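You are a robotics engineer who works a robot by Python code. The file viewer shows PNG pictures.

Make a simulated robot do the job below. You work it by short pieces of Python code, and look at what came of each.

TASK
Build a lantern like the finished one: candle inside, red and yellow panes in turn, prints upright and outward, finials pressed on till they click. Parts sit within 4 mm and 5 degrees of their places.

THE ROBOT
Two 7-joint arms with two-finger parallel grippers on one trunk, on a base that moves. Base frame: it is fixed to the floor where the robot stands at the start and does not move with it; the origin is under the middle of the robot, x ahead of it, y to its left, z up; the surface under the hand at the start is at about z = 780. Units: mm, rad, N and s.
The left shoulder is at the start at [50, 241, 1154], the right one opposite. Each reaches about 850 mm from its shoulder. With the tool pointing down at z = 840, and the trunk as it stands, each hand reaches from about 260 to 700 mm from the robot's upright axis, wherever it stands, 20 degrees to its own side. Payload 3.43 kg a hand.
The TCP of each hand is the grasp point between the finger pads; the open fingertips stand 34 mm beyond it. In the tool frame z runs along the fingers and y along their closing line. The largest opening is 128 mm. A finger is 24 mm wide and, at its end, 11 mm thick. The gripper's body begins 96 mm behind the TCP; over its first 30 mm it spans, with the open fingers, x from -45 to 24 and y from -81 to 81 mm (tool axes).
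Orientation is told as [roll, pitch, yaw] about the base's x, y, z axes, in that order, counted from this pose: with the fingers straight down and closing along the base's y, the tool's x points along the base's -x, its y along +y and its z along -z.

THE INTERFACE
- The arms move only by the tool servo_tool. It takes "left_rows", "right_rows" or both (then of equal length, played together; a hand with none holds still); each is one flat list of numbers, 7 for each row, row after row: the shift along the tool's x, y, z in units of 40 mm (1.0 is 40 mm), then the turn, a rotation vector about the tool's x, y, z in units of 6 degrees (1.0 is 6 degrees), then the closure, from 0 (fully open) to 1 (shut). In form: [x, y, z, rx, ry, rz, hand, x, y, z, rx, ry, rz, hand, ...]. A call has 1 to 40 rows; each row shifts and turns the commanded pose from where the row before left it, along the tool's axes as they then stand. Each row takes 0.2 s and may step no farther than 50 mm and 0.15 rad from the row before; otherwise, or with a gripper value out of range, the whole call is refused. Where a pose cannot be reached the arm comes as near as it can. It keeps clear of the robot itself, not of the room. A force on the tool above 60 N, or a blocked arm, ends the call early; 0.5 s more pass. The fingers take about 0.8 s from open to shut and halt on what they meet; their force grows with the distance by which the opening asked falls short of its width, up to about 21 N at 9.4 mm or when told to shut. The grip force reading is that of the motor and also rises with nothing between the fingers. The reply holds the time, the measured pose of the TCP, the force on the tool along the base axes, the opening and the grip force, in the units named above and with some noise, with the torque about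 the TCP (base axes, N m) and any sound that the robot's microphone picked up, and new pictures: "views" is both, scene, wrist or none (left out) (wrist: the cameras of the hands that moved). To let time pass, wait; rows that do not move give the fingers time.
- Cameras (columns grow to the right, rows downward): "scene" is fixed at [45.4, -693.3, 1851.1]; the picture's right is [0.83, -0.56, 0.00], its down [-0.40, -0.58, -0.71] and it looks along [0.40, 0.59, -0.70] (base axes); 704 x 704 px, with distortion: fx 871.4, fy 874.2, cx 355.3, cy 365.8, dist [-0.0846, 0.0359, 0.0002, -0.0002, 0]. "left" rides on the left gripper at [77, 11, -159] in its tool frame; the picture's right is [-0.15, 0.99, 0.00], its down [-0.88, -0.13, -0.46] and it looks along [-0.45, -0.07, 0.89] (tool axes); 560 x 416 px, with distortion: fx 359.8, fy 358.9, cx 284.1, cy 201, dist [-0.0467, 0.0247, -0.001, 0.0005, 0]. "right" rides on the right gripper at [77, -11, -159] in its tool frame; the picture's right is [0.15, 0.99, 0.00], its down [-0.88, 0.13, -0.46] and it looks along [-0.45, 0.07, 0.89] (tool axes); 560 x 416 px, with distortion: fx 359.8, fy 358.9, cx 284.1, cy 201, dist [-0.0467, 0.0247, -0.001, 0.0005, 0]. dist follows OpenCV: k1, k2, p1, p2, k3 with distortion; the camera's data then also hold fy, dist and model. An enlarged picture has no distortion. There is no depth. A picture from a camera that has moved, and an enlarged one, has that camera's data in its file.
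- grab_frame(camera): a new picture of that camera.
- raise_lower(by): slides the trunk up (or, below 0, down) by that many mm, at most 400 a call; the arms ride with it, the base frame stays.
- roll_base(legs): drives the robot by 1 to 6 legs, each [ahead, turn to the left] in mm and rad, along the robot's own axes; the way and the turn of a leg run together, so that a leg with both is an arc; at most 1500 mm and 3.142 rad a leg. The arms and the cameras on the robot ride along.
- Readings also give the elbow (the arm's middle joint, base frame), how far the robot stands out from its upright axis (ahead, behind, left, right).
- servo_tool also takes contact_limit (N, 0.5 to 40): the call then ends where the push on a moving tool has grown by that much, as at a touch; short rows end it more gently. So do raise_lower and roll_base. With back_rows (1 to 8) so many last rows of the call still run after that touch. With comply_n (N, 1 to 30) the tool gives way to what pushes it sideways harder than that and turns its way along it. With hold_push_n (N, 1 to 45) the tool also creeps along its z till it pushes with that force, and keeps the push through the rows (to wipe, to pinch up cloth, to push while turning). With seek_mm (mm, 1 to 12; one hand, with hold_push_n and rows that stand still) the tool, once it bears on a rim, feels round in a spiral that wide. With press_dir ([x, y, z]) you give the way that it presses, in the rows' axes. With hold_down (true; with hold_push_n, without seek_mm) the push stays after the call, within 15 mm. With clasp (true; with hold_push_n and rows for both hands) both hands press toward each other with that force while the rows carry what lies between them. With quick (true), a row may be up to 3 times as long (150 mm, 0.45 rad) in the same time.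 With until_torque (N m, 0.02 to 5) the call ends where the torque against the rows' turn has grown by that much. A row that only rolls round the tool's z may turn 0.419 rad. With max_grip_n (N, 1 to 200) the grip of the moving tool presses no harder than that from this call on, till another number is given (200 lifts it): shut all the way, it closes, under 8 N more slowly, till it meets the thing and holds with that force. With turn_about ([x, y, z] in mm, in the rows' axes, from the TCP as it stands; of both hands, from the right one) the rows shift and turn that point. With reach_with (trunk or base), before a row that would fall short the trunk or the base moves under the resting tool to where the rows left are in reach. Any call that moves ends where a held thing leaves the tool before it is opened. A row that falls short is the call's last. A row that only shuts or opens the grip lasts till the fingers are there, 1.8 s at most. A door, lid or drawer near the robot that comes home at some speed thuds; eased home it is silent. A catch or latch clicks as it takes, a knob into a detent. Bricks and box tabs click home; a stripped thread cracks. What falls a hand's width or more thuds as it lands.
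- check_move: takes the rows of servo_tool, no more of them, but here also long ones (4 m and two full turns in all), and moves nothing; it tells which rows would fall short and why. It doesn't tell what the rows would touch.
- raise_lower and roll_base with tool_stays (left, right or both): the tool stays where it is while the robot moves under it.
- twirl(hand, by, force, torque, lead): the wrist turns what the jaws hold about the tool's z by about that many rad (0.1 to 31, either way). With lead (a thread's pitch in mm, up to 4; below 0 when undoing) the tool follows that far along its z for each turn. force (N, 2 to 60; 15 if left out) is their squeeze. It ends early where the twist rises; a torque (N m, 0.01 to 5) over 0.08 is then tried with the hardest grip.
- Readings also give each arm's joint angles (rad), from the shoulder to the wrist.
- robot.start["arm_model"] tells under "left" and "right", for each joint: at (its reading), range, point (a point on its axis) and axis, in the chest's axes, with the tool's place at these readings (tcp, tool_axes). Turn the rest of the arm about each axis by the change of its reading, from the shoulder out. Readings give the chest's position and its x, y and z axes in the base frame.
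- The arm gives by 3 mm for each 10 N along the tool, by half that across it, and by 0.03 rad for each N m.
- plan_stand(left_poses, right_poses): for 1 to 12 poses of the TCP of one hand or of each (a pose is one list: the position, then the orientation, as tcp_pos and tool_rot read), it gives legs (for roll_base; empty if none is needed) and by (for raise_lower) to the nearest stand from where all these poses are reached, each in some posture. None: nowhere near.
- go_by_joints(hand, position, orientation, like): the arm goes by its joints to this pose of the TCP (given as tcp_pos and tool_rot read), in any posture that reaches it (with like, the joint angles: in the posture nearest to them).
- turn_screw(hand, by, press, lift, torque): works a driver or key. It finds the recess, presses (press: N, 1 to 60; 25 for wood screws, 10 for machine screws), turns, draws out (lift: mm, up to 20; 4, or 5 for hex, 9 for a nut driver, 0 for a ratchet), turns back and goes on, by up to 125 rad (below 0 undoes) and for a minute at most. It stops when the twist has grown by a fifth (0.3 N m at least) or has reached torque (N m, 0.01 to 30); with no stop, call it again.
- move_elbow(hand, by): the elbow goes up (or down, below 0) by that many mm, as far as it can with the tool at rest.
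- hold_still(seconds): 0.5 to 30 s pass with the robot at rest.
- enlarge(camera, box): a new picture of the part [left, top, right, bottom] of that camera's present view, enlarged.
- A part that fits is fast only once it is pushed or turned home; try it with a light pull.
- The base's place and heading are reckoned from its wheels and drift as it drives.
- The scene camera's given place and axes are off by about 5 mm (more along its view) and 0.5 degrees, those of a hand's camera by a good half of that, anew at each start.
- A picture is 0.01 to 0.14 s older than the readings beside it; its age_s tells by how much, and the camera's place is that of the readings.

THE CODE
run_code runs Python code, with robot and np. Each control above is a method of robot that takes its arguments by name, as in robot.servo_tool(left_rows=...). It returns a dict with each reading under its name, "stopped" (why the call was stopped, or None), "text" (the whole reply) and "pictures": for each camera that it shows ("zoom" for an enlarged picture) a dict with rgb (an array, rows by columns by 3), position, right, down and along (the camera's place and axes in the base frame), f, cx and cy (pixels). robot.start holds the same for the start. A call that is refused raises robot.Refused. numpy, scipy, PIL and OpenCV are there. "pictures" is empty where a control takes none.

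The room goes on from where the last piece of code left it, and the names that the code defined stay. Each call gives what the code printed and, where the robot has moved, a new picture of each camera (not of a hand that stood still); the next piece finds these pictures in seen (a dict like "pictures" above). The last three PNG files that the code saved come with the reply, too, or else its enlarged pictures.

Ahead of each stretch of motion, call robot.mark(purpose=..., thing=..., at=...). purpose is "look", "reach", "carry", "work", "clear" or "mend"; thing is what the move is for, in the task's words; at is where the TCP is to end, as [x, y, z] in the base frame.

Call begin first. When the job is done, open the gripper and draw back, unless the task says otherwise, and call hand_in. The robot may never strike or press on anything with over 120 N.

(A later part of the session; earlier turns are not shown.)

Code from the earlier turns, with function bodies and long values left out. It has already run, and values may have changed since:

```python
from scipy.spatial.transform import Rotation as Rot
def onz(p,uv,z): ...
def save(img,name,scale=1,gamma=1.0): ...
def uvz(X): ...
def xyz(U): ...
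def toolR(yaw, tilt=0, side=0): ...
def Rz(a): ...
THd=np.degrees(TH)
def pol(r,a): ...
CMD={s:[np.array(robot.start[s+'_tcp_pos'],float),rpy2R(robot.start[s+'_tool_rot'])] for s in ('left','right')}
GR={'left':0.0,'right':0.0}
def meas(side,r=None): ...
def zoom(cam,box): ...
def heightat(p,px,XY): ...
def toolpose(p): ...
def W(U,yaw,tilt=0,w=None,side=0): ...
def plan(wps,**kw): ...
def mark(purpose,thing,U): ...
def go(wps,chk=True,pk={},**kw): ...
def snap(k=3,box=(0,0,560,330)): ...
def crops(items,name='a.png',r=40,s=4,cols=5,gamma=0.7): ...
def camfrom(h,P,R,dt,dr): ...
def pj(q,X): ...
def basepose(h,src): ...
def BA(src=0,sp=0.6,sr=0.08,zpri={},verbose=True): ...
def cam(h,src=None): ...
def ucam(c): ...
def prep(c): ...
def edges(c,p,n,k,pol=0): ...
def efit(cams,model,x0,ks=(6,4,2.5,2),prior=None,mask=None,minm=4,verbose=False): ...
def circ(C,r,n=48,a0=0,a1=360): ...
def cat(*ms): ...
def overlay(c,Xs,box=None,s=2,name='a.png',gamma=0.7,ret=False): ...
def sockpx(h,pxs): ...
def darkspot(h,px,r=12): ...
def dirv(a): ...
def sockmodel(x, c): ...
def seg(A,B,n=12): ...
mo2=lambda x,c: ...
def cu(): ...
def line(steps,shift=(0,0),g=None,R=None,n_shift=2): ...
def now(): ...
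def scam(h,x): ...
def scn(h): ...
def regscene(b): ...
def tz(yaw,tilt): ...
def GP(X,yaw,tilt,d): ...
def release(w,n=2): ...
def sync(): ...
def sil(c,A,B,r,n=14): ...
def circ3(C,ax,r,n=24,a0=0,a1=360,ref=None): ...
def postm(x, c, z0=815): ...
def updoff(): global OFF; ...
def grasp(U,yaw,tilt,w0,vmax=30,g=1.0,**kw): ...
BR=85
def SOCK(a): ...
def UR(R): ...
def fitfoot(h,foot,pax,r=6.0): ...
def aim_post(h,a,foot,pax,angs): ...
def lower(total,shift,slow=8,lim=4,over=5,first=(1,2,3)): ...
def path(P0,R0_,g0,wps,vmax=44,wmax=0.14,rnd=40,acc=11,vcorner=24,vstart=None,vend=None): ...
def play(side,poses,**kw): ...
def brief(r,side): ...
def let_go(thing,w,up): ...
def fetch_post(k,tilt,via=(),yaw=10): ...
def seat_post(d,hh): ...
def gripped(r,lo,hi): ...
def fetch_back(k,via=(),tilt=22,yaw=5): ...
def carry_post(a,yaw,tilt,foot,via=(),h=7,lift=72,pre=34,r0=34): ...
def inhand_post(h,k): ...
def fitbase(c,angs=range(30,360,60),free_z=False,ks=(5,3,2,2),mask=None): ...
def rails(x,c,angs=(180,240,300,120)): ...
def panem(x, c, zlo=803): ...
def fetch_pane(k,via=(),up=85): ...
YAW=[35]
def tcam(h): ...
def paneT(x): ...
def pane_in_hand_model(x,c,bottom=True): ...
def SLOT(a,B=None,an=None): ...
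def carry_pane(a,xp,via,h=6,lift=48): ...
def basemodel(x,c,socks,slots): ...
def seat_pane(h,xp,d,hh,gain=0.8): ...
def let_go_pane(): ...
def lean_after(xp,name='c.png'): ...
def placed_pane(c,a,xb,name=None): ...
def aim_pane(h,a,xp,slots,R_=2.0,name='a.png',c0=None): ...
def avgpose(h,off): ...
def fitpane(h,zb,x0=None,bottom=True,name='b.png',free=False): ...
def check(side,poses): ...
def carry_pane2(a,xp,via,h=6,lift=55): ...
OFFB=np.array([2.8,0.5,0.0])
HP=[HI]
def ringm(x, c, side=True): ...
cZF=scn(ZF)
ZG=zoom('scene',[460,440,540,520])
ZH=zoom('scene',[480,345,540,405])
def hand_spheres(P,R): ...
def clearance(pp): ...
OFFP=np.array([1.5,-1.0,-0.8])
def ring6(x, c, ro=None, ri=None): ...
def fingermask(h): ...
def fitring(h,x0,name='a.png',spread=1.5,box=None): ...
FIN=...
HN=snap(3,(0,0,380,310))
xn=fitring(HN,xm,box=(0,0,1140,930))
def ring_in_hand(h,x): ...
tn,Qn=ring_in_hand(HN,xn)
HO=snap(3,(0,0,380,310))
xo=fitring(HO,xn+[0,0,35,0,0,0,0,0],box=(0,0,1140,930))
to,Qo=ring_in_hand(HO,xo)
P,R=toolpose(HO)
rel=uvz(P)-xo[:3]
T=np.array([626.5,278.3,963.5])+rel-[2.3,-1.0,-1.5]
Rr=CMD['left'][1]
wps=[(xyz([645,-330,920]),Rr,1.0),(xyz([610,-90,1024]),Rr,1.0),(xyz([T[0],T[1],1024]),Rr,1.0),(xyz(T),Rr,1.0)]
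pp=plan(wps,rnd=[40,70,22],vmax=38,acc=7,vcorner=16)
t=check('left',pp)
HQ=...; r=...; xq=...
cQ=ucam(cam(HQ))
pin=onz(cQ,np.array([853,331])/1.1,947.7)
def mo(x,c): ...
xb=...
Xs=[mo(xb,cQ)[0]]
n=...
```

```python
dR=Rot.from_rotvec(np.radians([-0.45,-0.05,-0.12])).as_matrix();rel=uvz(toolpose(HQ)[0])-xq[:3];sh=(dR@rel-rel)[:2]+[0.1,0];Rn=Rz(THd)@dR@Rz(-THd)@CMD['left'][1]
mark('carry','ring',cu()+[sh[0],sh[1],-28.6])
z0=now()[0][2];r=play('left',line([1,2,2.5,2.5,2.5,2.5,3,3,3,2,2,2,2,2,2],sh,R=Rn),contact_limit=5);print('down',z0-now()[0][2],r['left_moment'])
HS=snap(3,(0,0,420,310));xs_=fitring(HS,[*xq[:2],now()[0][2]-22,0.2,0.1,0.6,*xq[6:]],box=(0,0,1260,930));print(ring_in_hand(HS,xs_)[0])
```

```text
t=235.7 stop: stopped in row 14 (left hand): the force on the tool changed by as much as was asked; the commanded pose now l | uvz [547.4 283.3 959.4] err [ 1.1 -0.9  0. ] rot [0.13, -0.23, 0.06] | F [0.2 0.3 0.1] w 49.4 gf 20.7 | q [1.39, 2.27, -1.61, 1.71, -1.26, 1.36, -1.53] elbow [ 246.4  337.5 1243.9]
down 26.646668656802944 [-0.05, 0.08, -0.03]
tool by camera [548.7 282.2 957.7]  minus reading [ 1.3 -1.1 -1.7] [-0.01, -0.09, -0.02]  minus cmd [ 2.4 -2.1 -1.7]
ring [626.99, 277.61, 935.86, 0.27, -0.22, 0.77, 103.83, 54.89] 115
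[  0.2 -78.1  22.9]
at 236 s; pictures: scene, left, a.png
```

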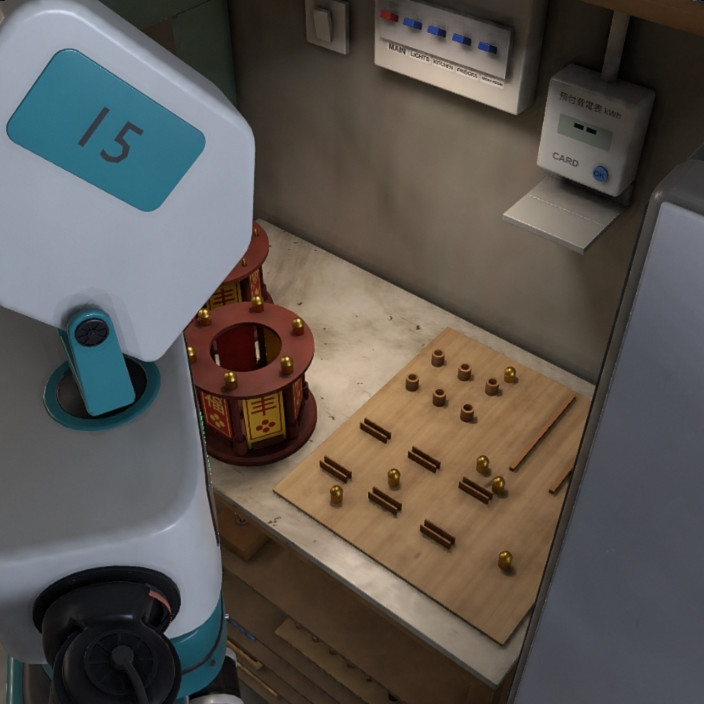

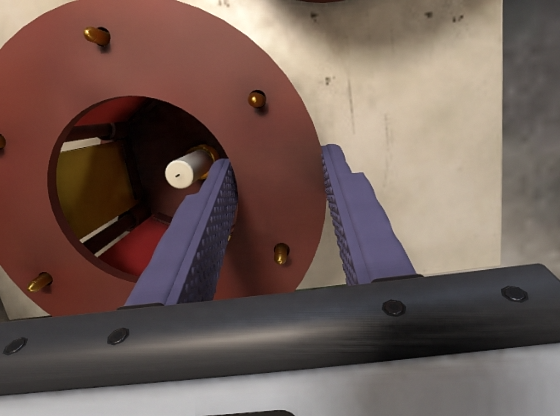

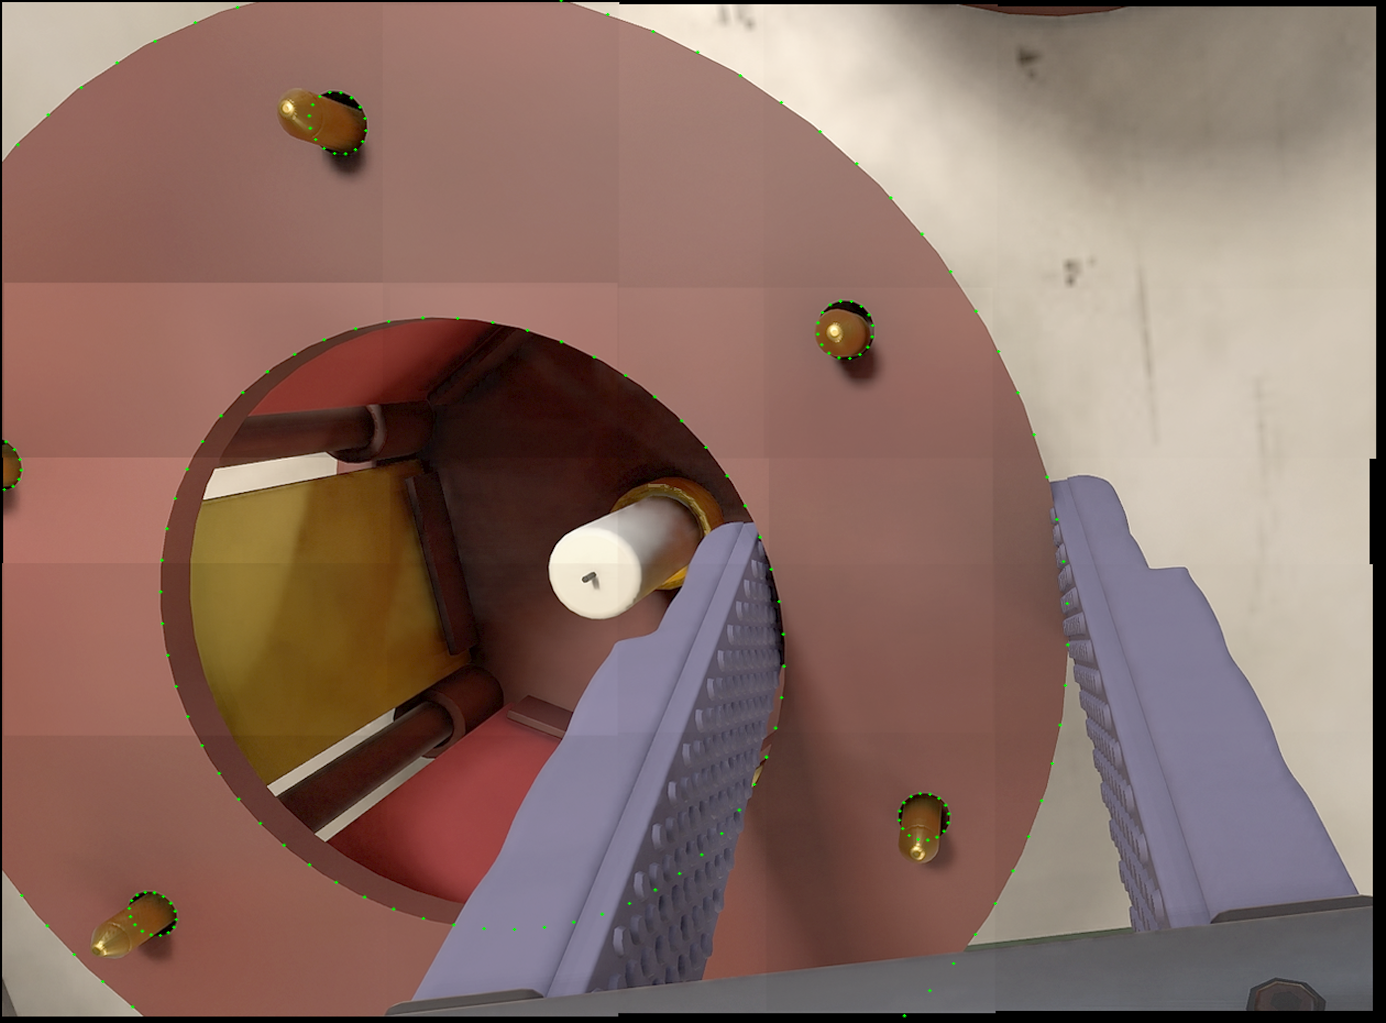

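```python
cS=ucam(cam(HS))
for a,px in {30:(103,948),270:(287,107),150:(917,853)}.items():
    print(a,'pin stands out %.1f'%(heightat(cS,np.array(px)/1.1,xs_[:3]+85*dirv(a+xs_[5]))-xs_[2]))
def finm(x,c,prof=None,ax=(0,0,1.)):  # u,v,z bottom; sleeve r, sleeve top, bulb r, bulb z, top z
    rs,hs,rb,hb,ht=x[3:8] if prof is None else prof;ax=np.array(ax,float);B=np.array(x[:3]);tow=c['position']-B
    return cat(sil(c,B+ax*1,B+ax*9,rs,6),circ3(B+ax*0.3,ax,rs,14,-75,86,ref=tow),circ3(B+ax*hs,ax,rs,10,-50,60,ref=tow),circ3(B+ax*hb,ax,rb,5,70,115,ref=tow),circ3(B+ax*hb,ax,rb,5,-106,-61,ref=tow),circ3(B+ax*ht,ax,2.1,10))
cZG=scn(ZG);cZH=scn(ZH);Xs=[]
for k in ('E','D'):
    x,n=max([efit([cZG],finm,[*FIN[k],784,9,hs,10,hb,ht],ks=(8,5,3,2),prior=lambda x:[(x[2]-784)*100]) for hs in (13,15) for hb in (19,21) for ht in (28,30)],key=lambda t:t[1]);print(k,np.round(x,2).tolist(),n);Xs.append(finm(x,cZG)[0])
overlay(cZG,Xs,s=3)
save(zoom('scene',[190,205,300,315])['rgb'],'b.png',1.2,0.6)
```

```text
30 pin stands out 13.3
270 pin stands out 13.1
150 pin stands out 15.5
E [626.77, -301.08, 784.0, 8.96, 14.74, 9.89, 18.67, 27.96] 50
D [608.27, -341.81, 784.0, 8.88, 14.73, 9.86, 18.85, 28.26] 48
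at 236 s; pictures: a.png, b.png
```

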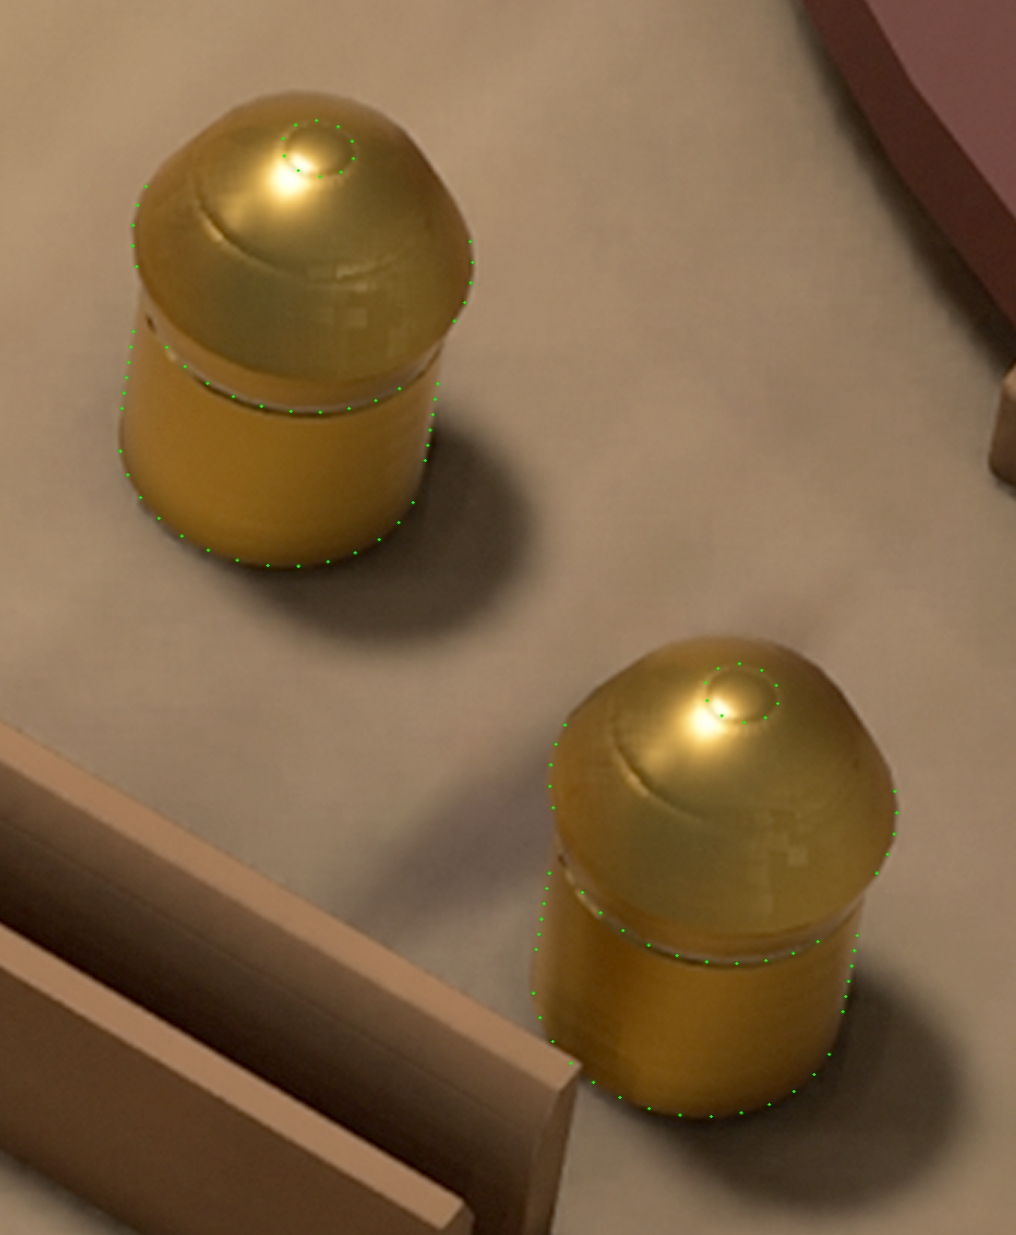

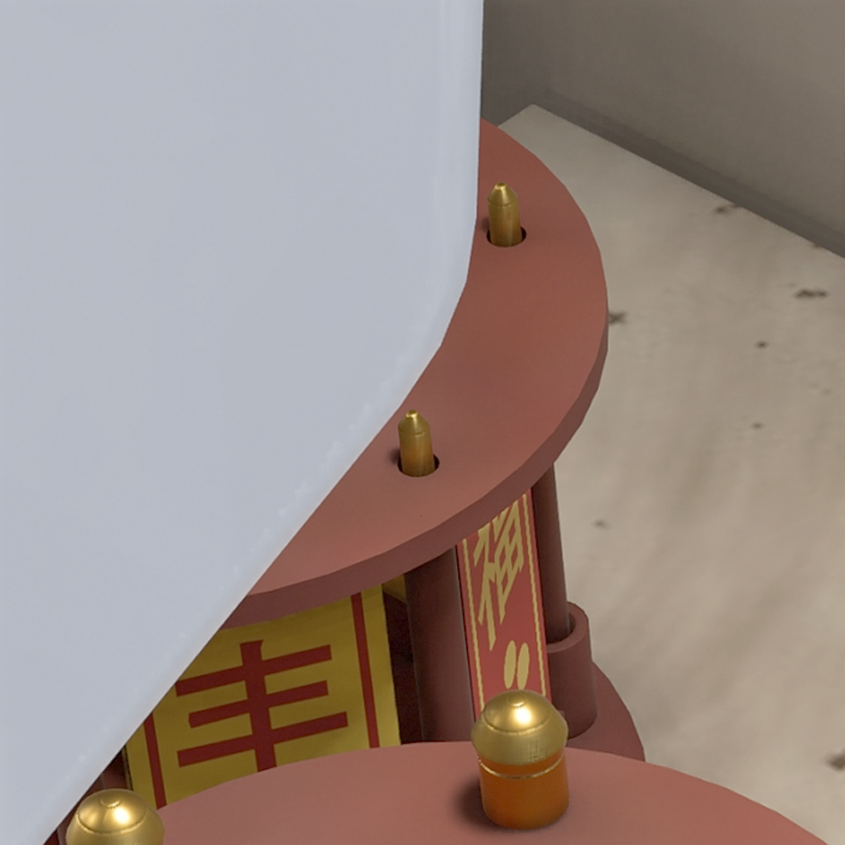

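```python
PROF=[8.95,14.74,9.88,18.75,28.1]
def fitfin(c,uv,z=784,spread=1.5,mask=None,ax=(0,0,1.),zw=3):
    x,n=max([efit([c],lambda x,c:finm(x,c,PROF,ax),[uv[0]+du,uv[1]+dv,z],ks=(6,4,2,2),prior=lambda x:[(x[2]-z)*zw],mask=mask,minm=3) for du in (0,-spread,spread) for dv in (0,-spread,spread)],key=lambda t:t[1]);return x,n
for k in 'ABC': x,n=fitfin(cZF,FIN[k],zw=100,spread=1);print(k,x,n);FIN[k]=x[:2]
x,n=fitfin(cZH,(819.7,-228.8),zw=100);print('F',x,n);FIN['F']=x[:2];FIN['E']=np.array([626.8,-301.1]);FIN['D']=np.array([608.3,-341.8])
def fin_tcp(X,yaw,tilt):
    # bulb's widest ring on the finger's middle line, lowest finger corner 4 mm over the board
    t=np.radians(tilt);d=34-(18.75-4-12*np.sin(t))/np.cos(t);return np.array([X[0],X[1],X[2]+18.75])-d*tz(yaw,tilt)
def hover_fin(k,yaw,tilt=0,via=(),up=62,hv=38,w=32):
    G=fin_tcp([*FIN[k],784],yaw,tilt);U=cu();mark('reach','finial',G+[0,0,hv]);y0=YAW[0]
    pts=[U]+[np.array(v,float) for v in via]+[G];cs_=np.r_[0,np.cumsum([np.linalg.norm((pts[i+1]-pts[i])[:2]) for i in range(len(pts)-1)])]
    wps=[(xyz(U+[0,0,up]),CMD['left'][1],GR['left'])]+[W(v,y0+(yaw-y0)*cs_[i+1]/cs_[-1],tilt,w) for i,v in enumerate(via)]+[W(G-OFFP+[0,0,hv],yaw,tilt,w)]
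    pp=plan(wps,rnd=[22]+[70]*len(via));t=check('left',pp);cl=clearance(pp);print(len(pp),cl)
    if 'every row is in reach' not in t or min(cl.values())<12: print('NOT MOVED',t);return None
    YAW[0]=yaw;return play('left',pp)
def look_fin(k,yaw,tilt=0):
    h=snap(3,(187,40,373,178));c=ucam(cam(h));x,n=fitfin(c,FIN[k],mask=fingermask(h),zw=1.5);P=uvz(toolpose(h)[0]);Pa,_=avgpose(h,OFFP)
    zb=784+(P[2]-(0.5*P[2]+0.5*uvz(h['meas'][0])[2]))
    x2,n2=fitfin(c,x[:2],zb,spread=0.5,mask=fingermask(h),zw=100);mv=fin_tcp(x2,yaw,tilt)-P
    print('finial free z',x,n,'fixed z',x2,n2,'move',mv);overlay(c,[finm(x2,c,PROF)[0]],s=3,name='b.png');return mv
OFFP=np.array([2.0,-0.8,-1.2])
mark('clear','ring',cu()+[0,0,65]);r=play('left',release(62,1))
r=hover_fin('E',62,via=[(610,-50,1020)],up=66)
if r: mv=look_fin('E',62)
```

```text
A [ 442.6 -163.1  784. ] 46
B [ 503.5 -420.5  784. ] 46
C [ 521.3 -210.2  784. ] 45
F [ 817.3 -230.8  784. ] 44
t=236.4 stop:  | uvz [547.5 283.4 959.4] err [ 1.2 -0.9  0. ] rot [0.13, -0.23, 0.06] | F [-0.2 -0.  -0.7] w 62.2 gf 0.1 | q [1.39, 2.26, -1.61, 1.71, -1.26, 1.36, -1.53] elbow [ 246.4  337.5 1243.9]
22 {'shelf': 74, 'meter': 136, 'fuse': 148, 'fridge': 138, 'wall': 190, 'pillar': 168}
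t=241.3 stop:  | uvz [ 625.9 -300.2  860.9] err [ 1.1  0.1 -0.3] rot [-0.1, 0.18, 0.2] | F [-0.2 -0.1 -0.6] w 31.9 gf 0.0 | q [1.19, 0.53, -1.32, 1.25, -1.89, 1.51, -0.73] elbow [ 537.9  -13.4 1120.2]
tool by camera [ 626.  -301.4  859.3]  minus reading [ 0.1 -1.1 -1.6] [0.01, -0.05, 0.06]  minus cmd [ 1.2 -1.1 -1.9]
finial free z [ 625.  -299.4  784.2] 45 fixed z [ 625.2 -299.2  783.2] 45 move [ -0.8   2.2 -38.1]
at 241 s; pictures: scene, left, b.png
```

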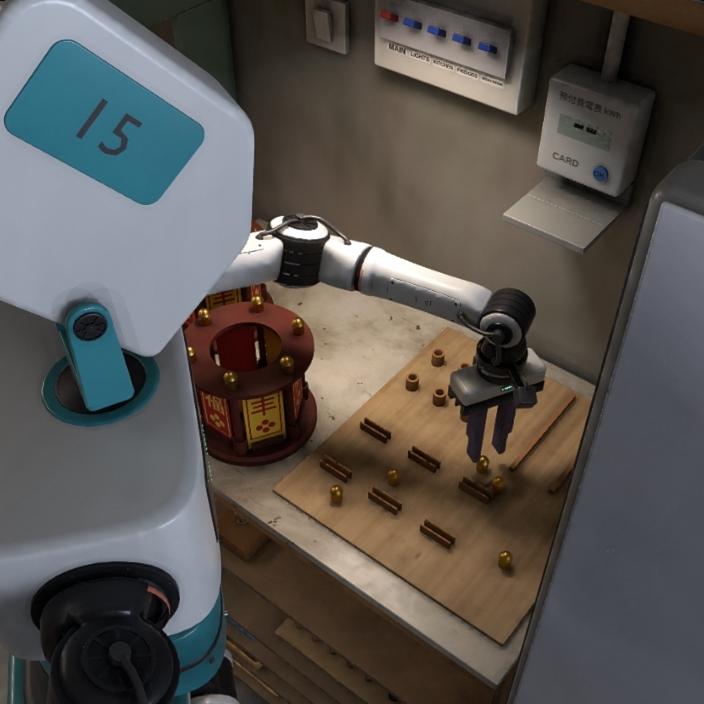

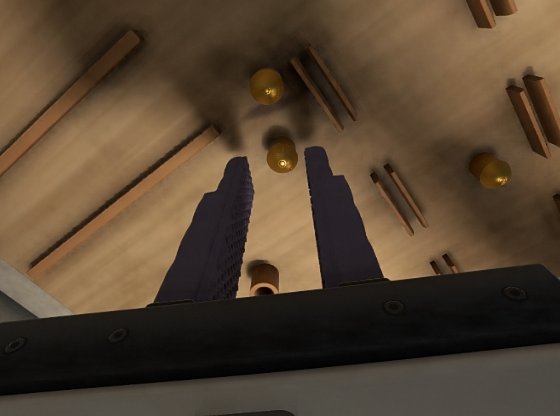

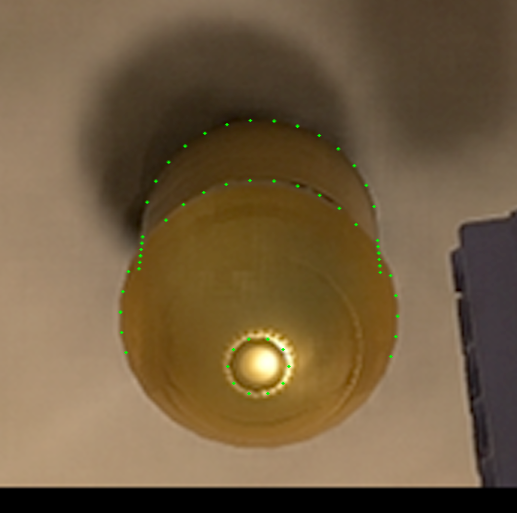

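```python
def grip_fin(mv):
    G=cu()+mv;mark('reach','finial',G)
    pp=plan([(xyz(G),CMD['left'][1],1-29/128)],vmax=15);pp+=[(pp[-1][0],pp[-1][1],1.0)];return play('left',pp)
def fin_in_hand(h,B0,ax0,name='b.png',zw=2):
    c=tcam(h);ax0=np.array(ax0,float)
    def mo(x,c):
        ax=Rot.from_rotvec(np.radians([x[3],x[4],0])).as_matrix()@ax0;B=np.array(x[:3]);tow=c['position']-B;rs,hs,rb,hb,ht=PROF
        return cat(circ3(B+ax*0.3,ax,rs,16,-62,70,ref=tow),circ3(B+ax*hs,ax,rs,10,-45,55,ref=tow),circ3(B+ax*hb,ax,rb,12,130,240,ref=tow) if False else circ3(B+ax*ht,ax,2.1,14))
    x,n=max([efit([c],mo,[B0[0]+dx,B0[1],B0[2],0,a],ks=(6,4,2,2),minm=2.5,prior=lambda x:[(x[2]-B0[2])*zw,x[3]*0.3,x[4]*0.1]) for dx in (0,-1,1) for a in (0,-3,3)],key=lambda t:t[1]-0.3*abs(t[0][4]))
    ax=Rot.from_rotvec(np.radians([x[3],x[4],0])).as_matrix()@ax0;print('finial in hand',np.round(x,2).tolist(),n)
    if name:
        p=pj(c,x[:3]+14*ax);overlay(c,[mo(x,c)[0]],s=4,name=name,box=(p[0]-90,p[1]-100,p[0]+90,p[1]+100))
    return x[:3],ax
def nominal_in_hand(yaw,tilt):
    R=toolR(yaw,tilt);return R.T@(np.zeros(3)-fin_tcp([0,0,0],yaw,tilt)),R.T@np.array([0,0,1.])
r=grip_fin(mv)
HH=snap(3,(187,80,373,218));B0,ax0=nominal_in_hand(62,0);FB,FA=fin_in_hand(HH,B0,ax0)
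```

```text
t=243.0 stop:  | uvz [ 625.7 -299.4  822. ] err [ 1.8 -1.3 -1.1] rot [-0.15, -0.05, 0.25] | F [ 0.1 -0.   0.1] w 18.5 gf 21.1 | q [1.13, 0.52, -1.34, 1.2, -1.92, 1.44, -0.75] elbow [ 529.2  -16.1 1105. ]
tool by camera [ 625.2 -299.4  822.5]  minus reading [-0.6 -0.1  0.5] [-0.15, 0.01, 0.1]  minus cmd [ 1.2 -1.3 -0.6]
finial in hand [-0.3, -0.42, 37.97, -0.06, -0.92] 34
at 243 s; pictures: scene, left, b.png
```

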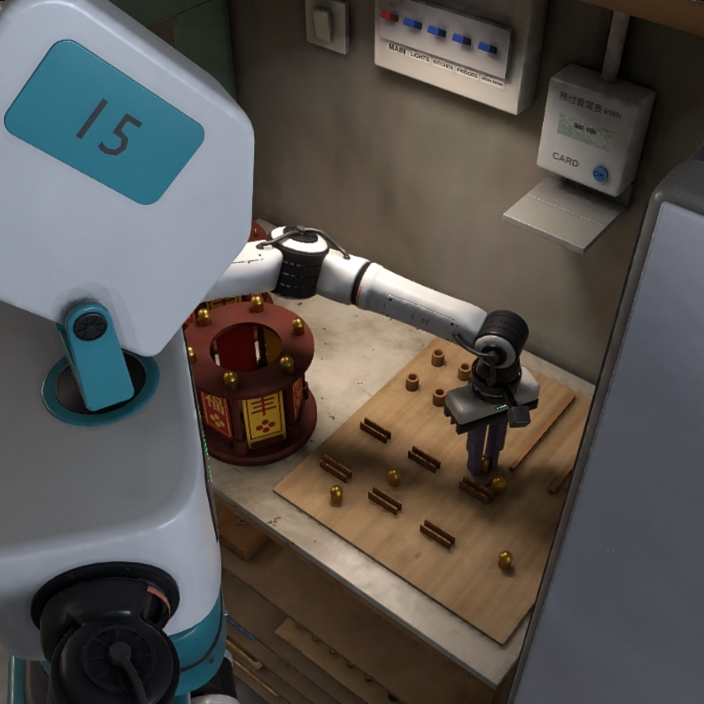

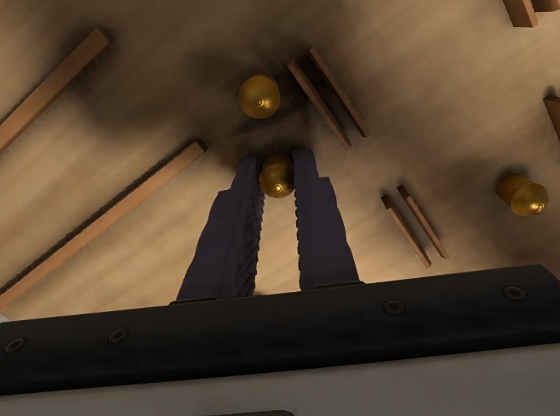

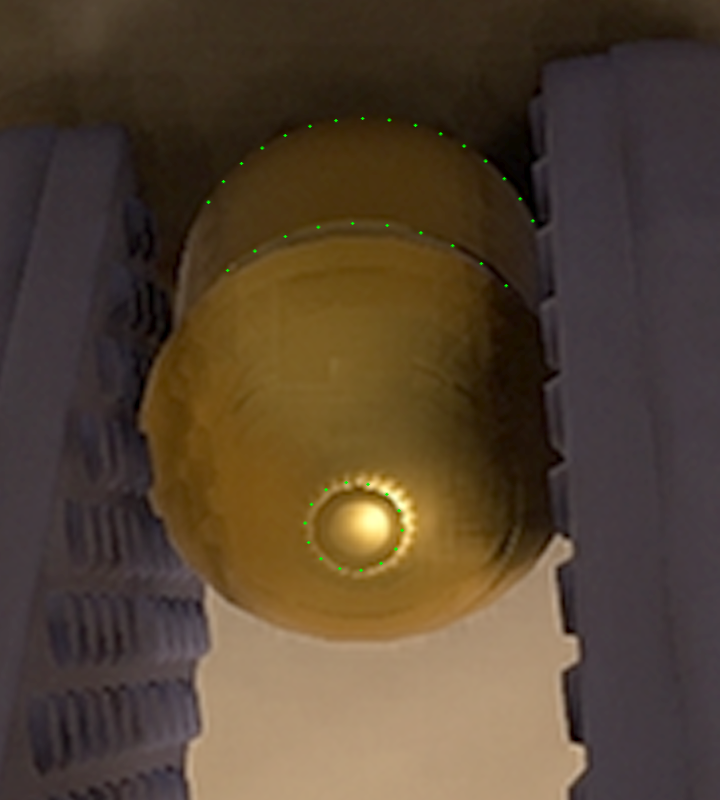

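```python
RINGC=np.array([626.5,278.5,934.3])
def carry_fin(a,yaw,tilt,FB,via,gap=30,lift=45,pre=()):
    T=RINGC+85*dirv(a+0.6)+[0,0,14+gap]-toolR(yaw,tilt)@FB-OFFB;U=cu();y0=YAW[0];mark('carry','finial',T)
    pts=[U]+[np.array(v,float) for v in via]+[T];cs_=np.r_[0,np.cumsum([np.linalg.norm((pts[i+1]-pts[i])[:2]) for i in range(len(pts)-1)])]
    wps=[(xyz(U+[0,0,lift]),CMD['left'][1],1.0)]+[W(v,y0+(yaw-y0)*cs_[i+1]/cs_[-1],tilt) for i,v in enumerate(via)]+[W(T,yaw,tilt)]
    pp=plan(wps,rnd=[min(22,lift*0.4)]+[70]*len(via),vstart=(13,15));t=check('left',pp);cl=clearance(pp);print(len(pp),cl)
    if 'every row is in reach' not in t or min(cl.values())<12: print('NOT MOVED',t);return None
    YAW[0]=yaw;return play('left',pp)
def aim_fin(h,a,FB,FA,name='a.png'):
    c=ucam(cam(h));mk=fingermask(h)
    x,n=max([efit([c],lambda x,c:ring6(x,c,103.78,54.88),[RINGC[0]+du,RINGC[1]+dv,RINGC[2],0,0,0.6],ks=(8,5,3,2,2),mask=mk,minm=3,prior=lambda x:[x[3]*2,x[4]*2,(x[5]-0.6)*2]) for du in (0,-2,2) for dv in (0,-2,2)],key=lambda t:t[1])
    Q=Rot.from_rotvec(np.radians([x[3],x[4],0])).as_matrix()@Rz(x[5]);Hc=x[:3]+Q@(85*dirv(a));tow=c['position']-Hc
    def pm(y,c):
        B=Hc+[y[0],y[1],0];return cat(sil(c,B+[0,0,0.5],B+[0,0,9.5],3.5,8),circ3(B,[0,0,1],3.5,10,-70,85,ref=tow),circ3(B+[0,0,14],[0,0,1],0.95,10))
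    y,m=max([efit([c],pm,[du,dv],ks=(3,2,2),minm=2.5) for du in (0,-0.7,0.7) for dv in (0,-0.7,0.7)],key=lambda t:t[1])
    P,R=toolpose(h);P=uvz(P);R=UR(R);F=P+R@FB;pin=Hc+[y[0],y[1],0];d=(pin-F)[:2]
    print('ring',np.round(x,2).tolist(),n,'pin in hole',np.round(y,2).tolist(),m,'| shift',np.round(d,2).tolist(),'over ring %.1f'%(F[2]-Hc[2]),'finial lean',np.round(np.degrees(R@FA)[:2],2).tolist())
    p=pj(c,Hc);overlay(c,[ring6(x,c,103.78,54.88)[0],pm(y,c)[0]],s=4,name=name,box=(p[0]-130,p[1]-90,p[0]+130,p[1]+140));return d,F[2]-Hc[2],x
OFFB=np.array([1.8,-1.0,-1.0])
r=carry_fin(90,62,0,FB,via=[(645,0,1030)])
if r:
    HI=snap(3,(20,0,540,260));FB,FA=fin_in_hand(HI,FB,ax0);d,hh,xg=aim_fin(HI,90,FB,FA)
```

```text
23 {'shelf': 61, 'meter': 120, 'fuse': 109, 'fridge': 140, 'wall': 172, 'pillar': 89}
t=248.0 stop:  | uvz [ 623.8  363.4 1017.1] err [ 0.5 -1.  -0.2] rot [-0.1, -0.07, 0.31] | F [ 1.   0.5 -0.8] w 18.5 gf 21.2 | q [1.24, 2.03, -1.35, 1.3, -1.41, 1.53, -2.13] elbow [ 323.3  324.1 1263. ]
tool by camera [ 624.2  363.6 1016.4]  minus reading [ 0.4  0.2 -0.7] [0.08, -0.03, -0.07]  minus cmd [ 0.9 -0.8 -0.9]
finial in hand [-0.13, -0.43, 37.93, 0.12, -0.16] 33
ring [625.63, 278.91, 935.74, 0.22, -0.13, 0.62] 126 pin in hole [0.74, 0.12] 30 | shift [0.74, 0.51] over ring 42.4 finial lean [-0.29, -0.06]
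at 248 s; pictures: scene, left, b.png, a.png
```

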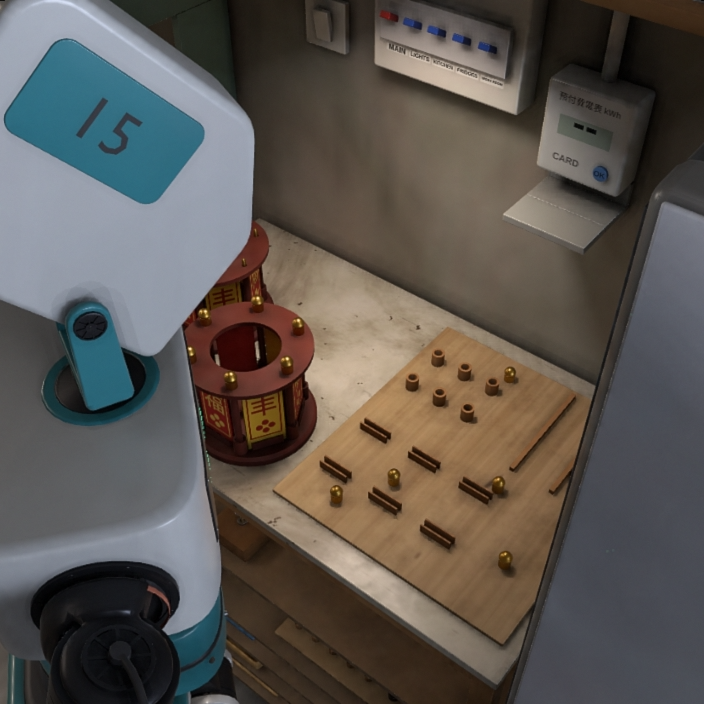

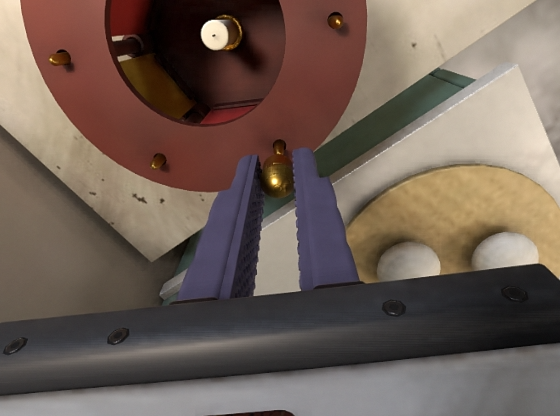

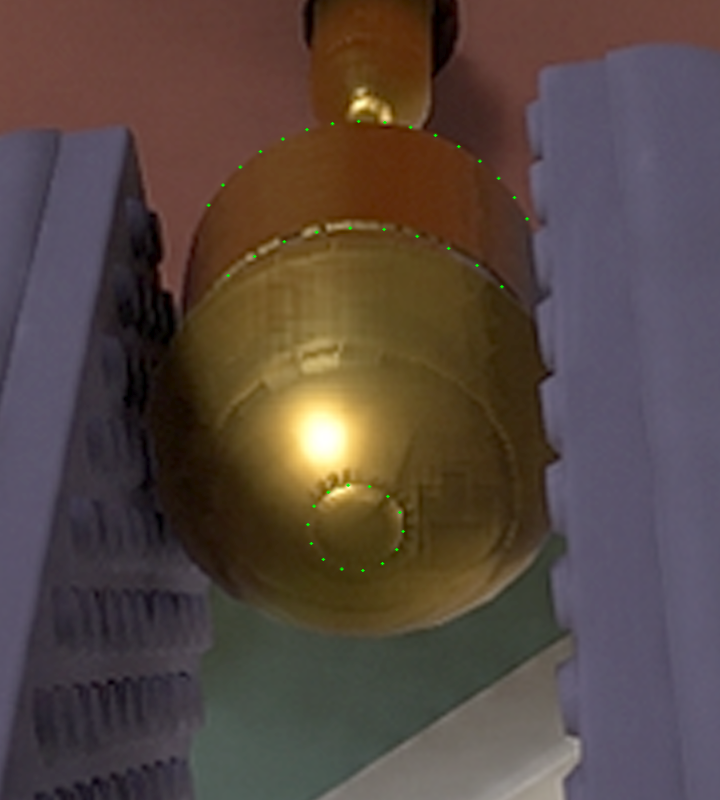

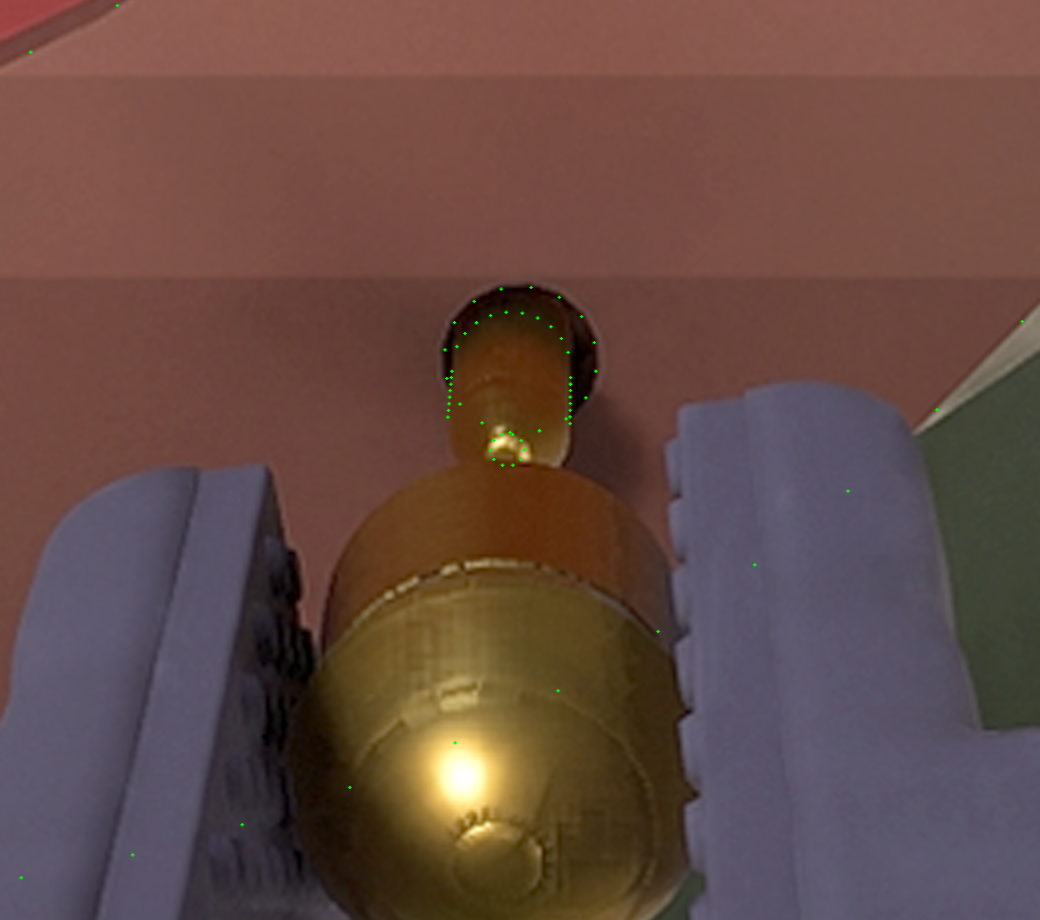

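```python
def press_fin(d,hh,lim=18):
    mark('work','finial',cu()+[d[0],d[1],-hh]);st=[3];n=int(np.ceil((hh-17-3)/4.9));st+=[(hh-17-3)/n]*n+[3,3,3,2,2,2]+[1.5]*7
    z0=(now()[0][2]+uvz(meas('left')[0])[2])/2;r=play('left',line(st,d,n_shift=3),contact_limit=lim);z1=(now()[0][2]+uvz(meas('left')[0])[2])/2;print('down %.1f of %.1f'%(z0-z1,hh));return r
r=press_fin(d,hh);print(r['text'])
HJ=snap(3,(20,0,540,260));FB2,FA2=fin_in_hand(HJ,FB,ax0);_=aim_fin(HJ,90,FB2,FA2)
```

```text
t=252.3 stop:  | uvz [624.9 363.5 973.8] err [ 0.9 -1.4  7.4] rot [-0.04, -0.56, 0.37] | F [ 0.7 -0.1 17.4] w 18.5 gf 21.5 | q [1.3, 2.01, -1.52, 1.3, -1.4, 1.4, -2.13] elbow [ 331.2  323.4 1251.8]
    ['heard: snap']
down 43.4 of 42.4
time: 252.3
left_tcp_pos: [498.3, 523.8, 973.8]
left_tool_rot: [-0.009, -0.004, 1.372]
left_ft_force: [0.7, 0.1, 17.4]
left_moment: [-0.01, 0.03, 0.0]
left_width: 18.5
left_finger_force: 21.5
left_joint angles: [1.297, 2.011, -1.522, 1.302, -1.401, 1.403, -2.128]
left_elbow: [227.5, 403.1, 1251.8]
right_tcp_pos: [247.4, -525.1, 809.5]
right_tool_rot: [0.0, 0.0, -1.931]
right_ft_force: [-0.2, -0.6, 0.1]
right_moment: [0.0, -0.02, 0.01]
right_width: 128.2
right_finger_force: 0.0
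right_joint angles: [1.265, 1.361, -1.922, 2.217, -2.051, 1.108, -0.59]
right_elbow: [28.3, -660.7, 1186.0]
left joints allow a turn about the tool's z of: [0.873, -5.236]
trunk travel left (down, up): [-391.0, 11.0]
robot x, y, heading: [94.2, -114.5, -0.36]
stands out: [369.0, 280.0, 787.0, 607.0]
chest position: [92.4, -114.5, 1219.9]
chest axes: [[0.9357, -0.3527, 0.0004], [0.3527, 0.9357, 0.0021], [-0.0011, -0.0018, 1.0]]
heard: snap
tool by camera [624.6 363.6 972.8]  minus reading [-0.3  0.1 -1. ] [-0.05, 0.07, 0.02]  minus cmd [ 0.5 -1.3  6.4]
finial in hand [-0.34, -0.06, 37.91, -1.1, 0.03] 34
ring [624.9, 278.54, 935.87, 0.21, -0.05, 0.75] 101 pin in hole [0.28, 0.3] 22 | shift [-1.04, -0.02] over ring -1.3 finial lean [0.5, -0.4]
at 252 s; pictures: scene, left, b.png, a.png
```

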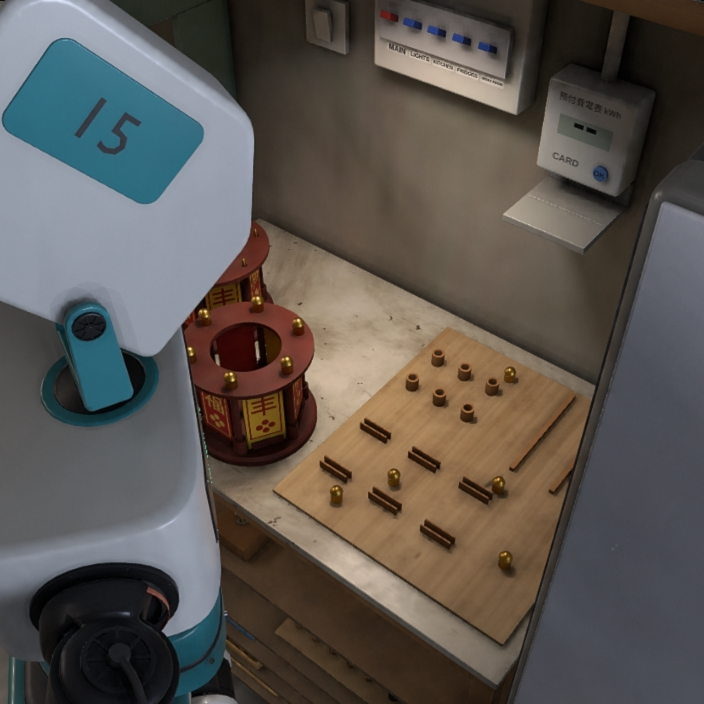

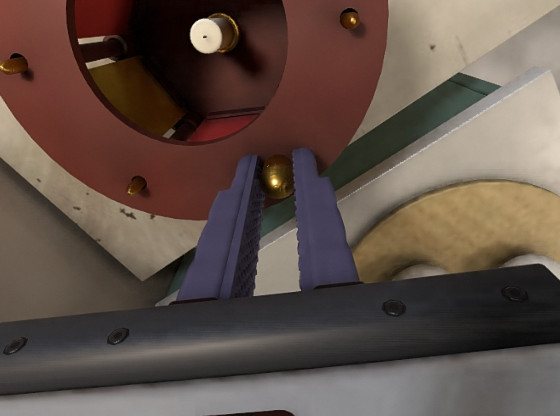

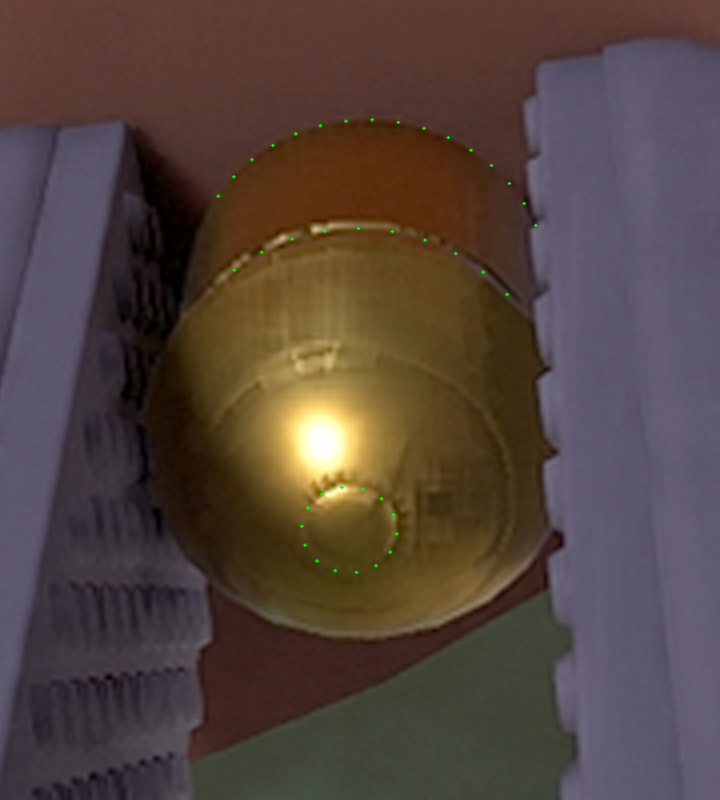

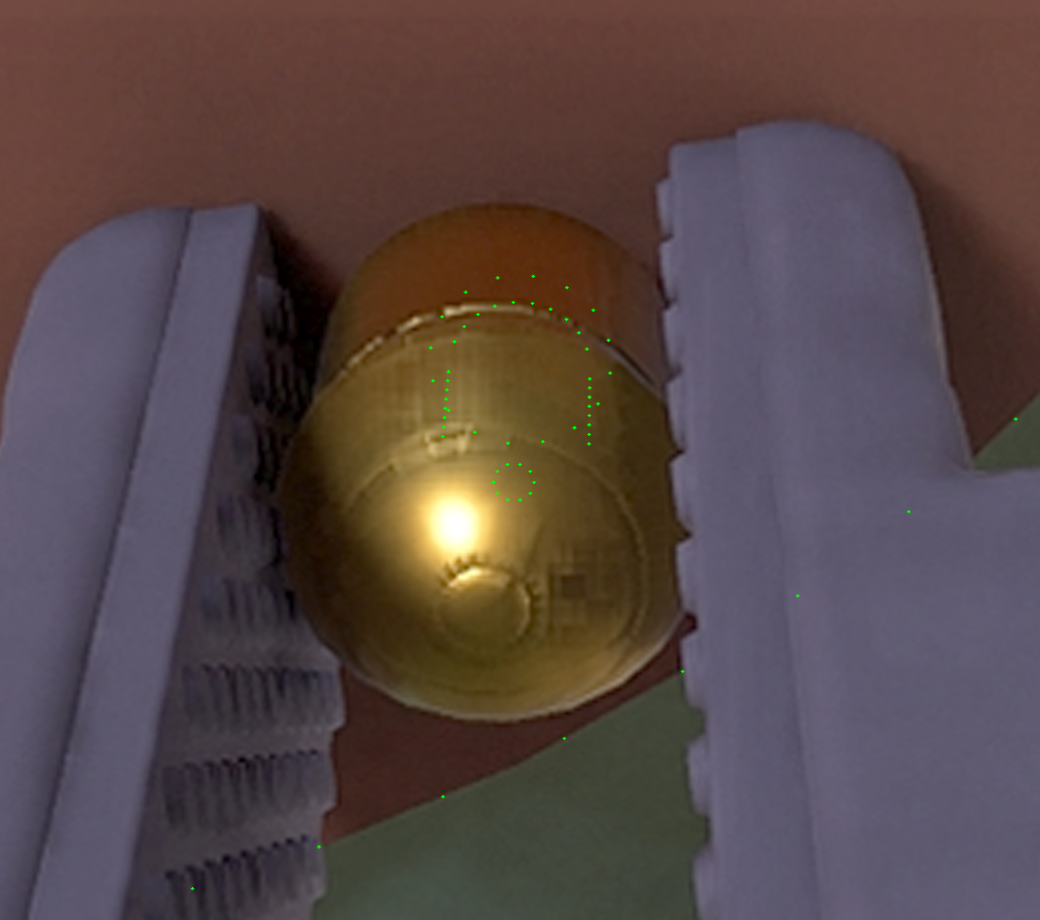

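```python
def over_ring(h,a,FB):
    c=ucam(cam(h));mk=fingermask(h)
    x,n=max([efit([c],lambda x,c:ring6(x,c,103.78,54.88),[xg[0]+du,xg[1]+dv,xg[2],0.2,-0.1,0.6],ks=(8,5,3,2,2),mask=mk,minm=3) for du in (0,-1.5,1.5) for dv in (0,-1.5,1.5)],key=lambda t:t[1])
    Q=Rot.from_rotvec(np.radians([x[3],x[4],0])).as_matrix()@Rz(x[5]);Hc=x[:3]+Q@(85*dirv(a));P,R=toolpose(h);F=uvz(P)+UR(R)@FB
    print('ring',np.round(x,2).tolist(),n,'finial minus hole',np.round(F-Hc,2).tolist());return F[2]-Hc[2]
o0=over_ring(HJ,90,FB)
mark('work','finial',cu()+[0,0,9])
r=play('left',line([-3,-3,-2,-1,0,0,0]),contact_limit=25)
HT_=snap(3,(20,0,540,260));o1=over_ring(HT_,90,FB)
```

```text
ring [624.9, 278.54, 935.87, 0.22, -0.06, 0.75] 101 finial minus hole [1.55, -0.04, -1.31]
t=253.8 stop:  | uvz [626.5 364.5 973.4] err [ 2.4 -0.4 -2. ] rot [-0.08, -0.28, 0.2] | F [ 0.6 -0.5 -0.9] w 18.5 gf 20.8 | q [1.29, 2.01, -1.51, 1.31, -1.4, 1.41, -2.13] elbow [ 332.1  323.4 1251.2]
tool by camera [625.3 363.2 972.8]  minus reading [-1.2 -1.3 -0.6] [-0.15, 0.06, -0.04]  minus cmd [ 1.3 -1.7 -2.6]
ring [625.22, 278.36, 935.35, 0.42, 0.01, 0.65] 100 finial minus hole [1.62, -0.38, -1.06]
at 254 s; pictures: scene, 532_zoom.png, 533_zoom.png, 534_zoom.png
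```

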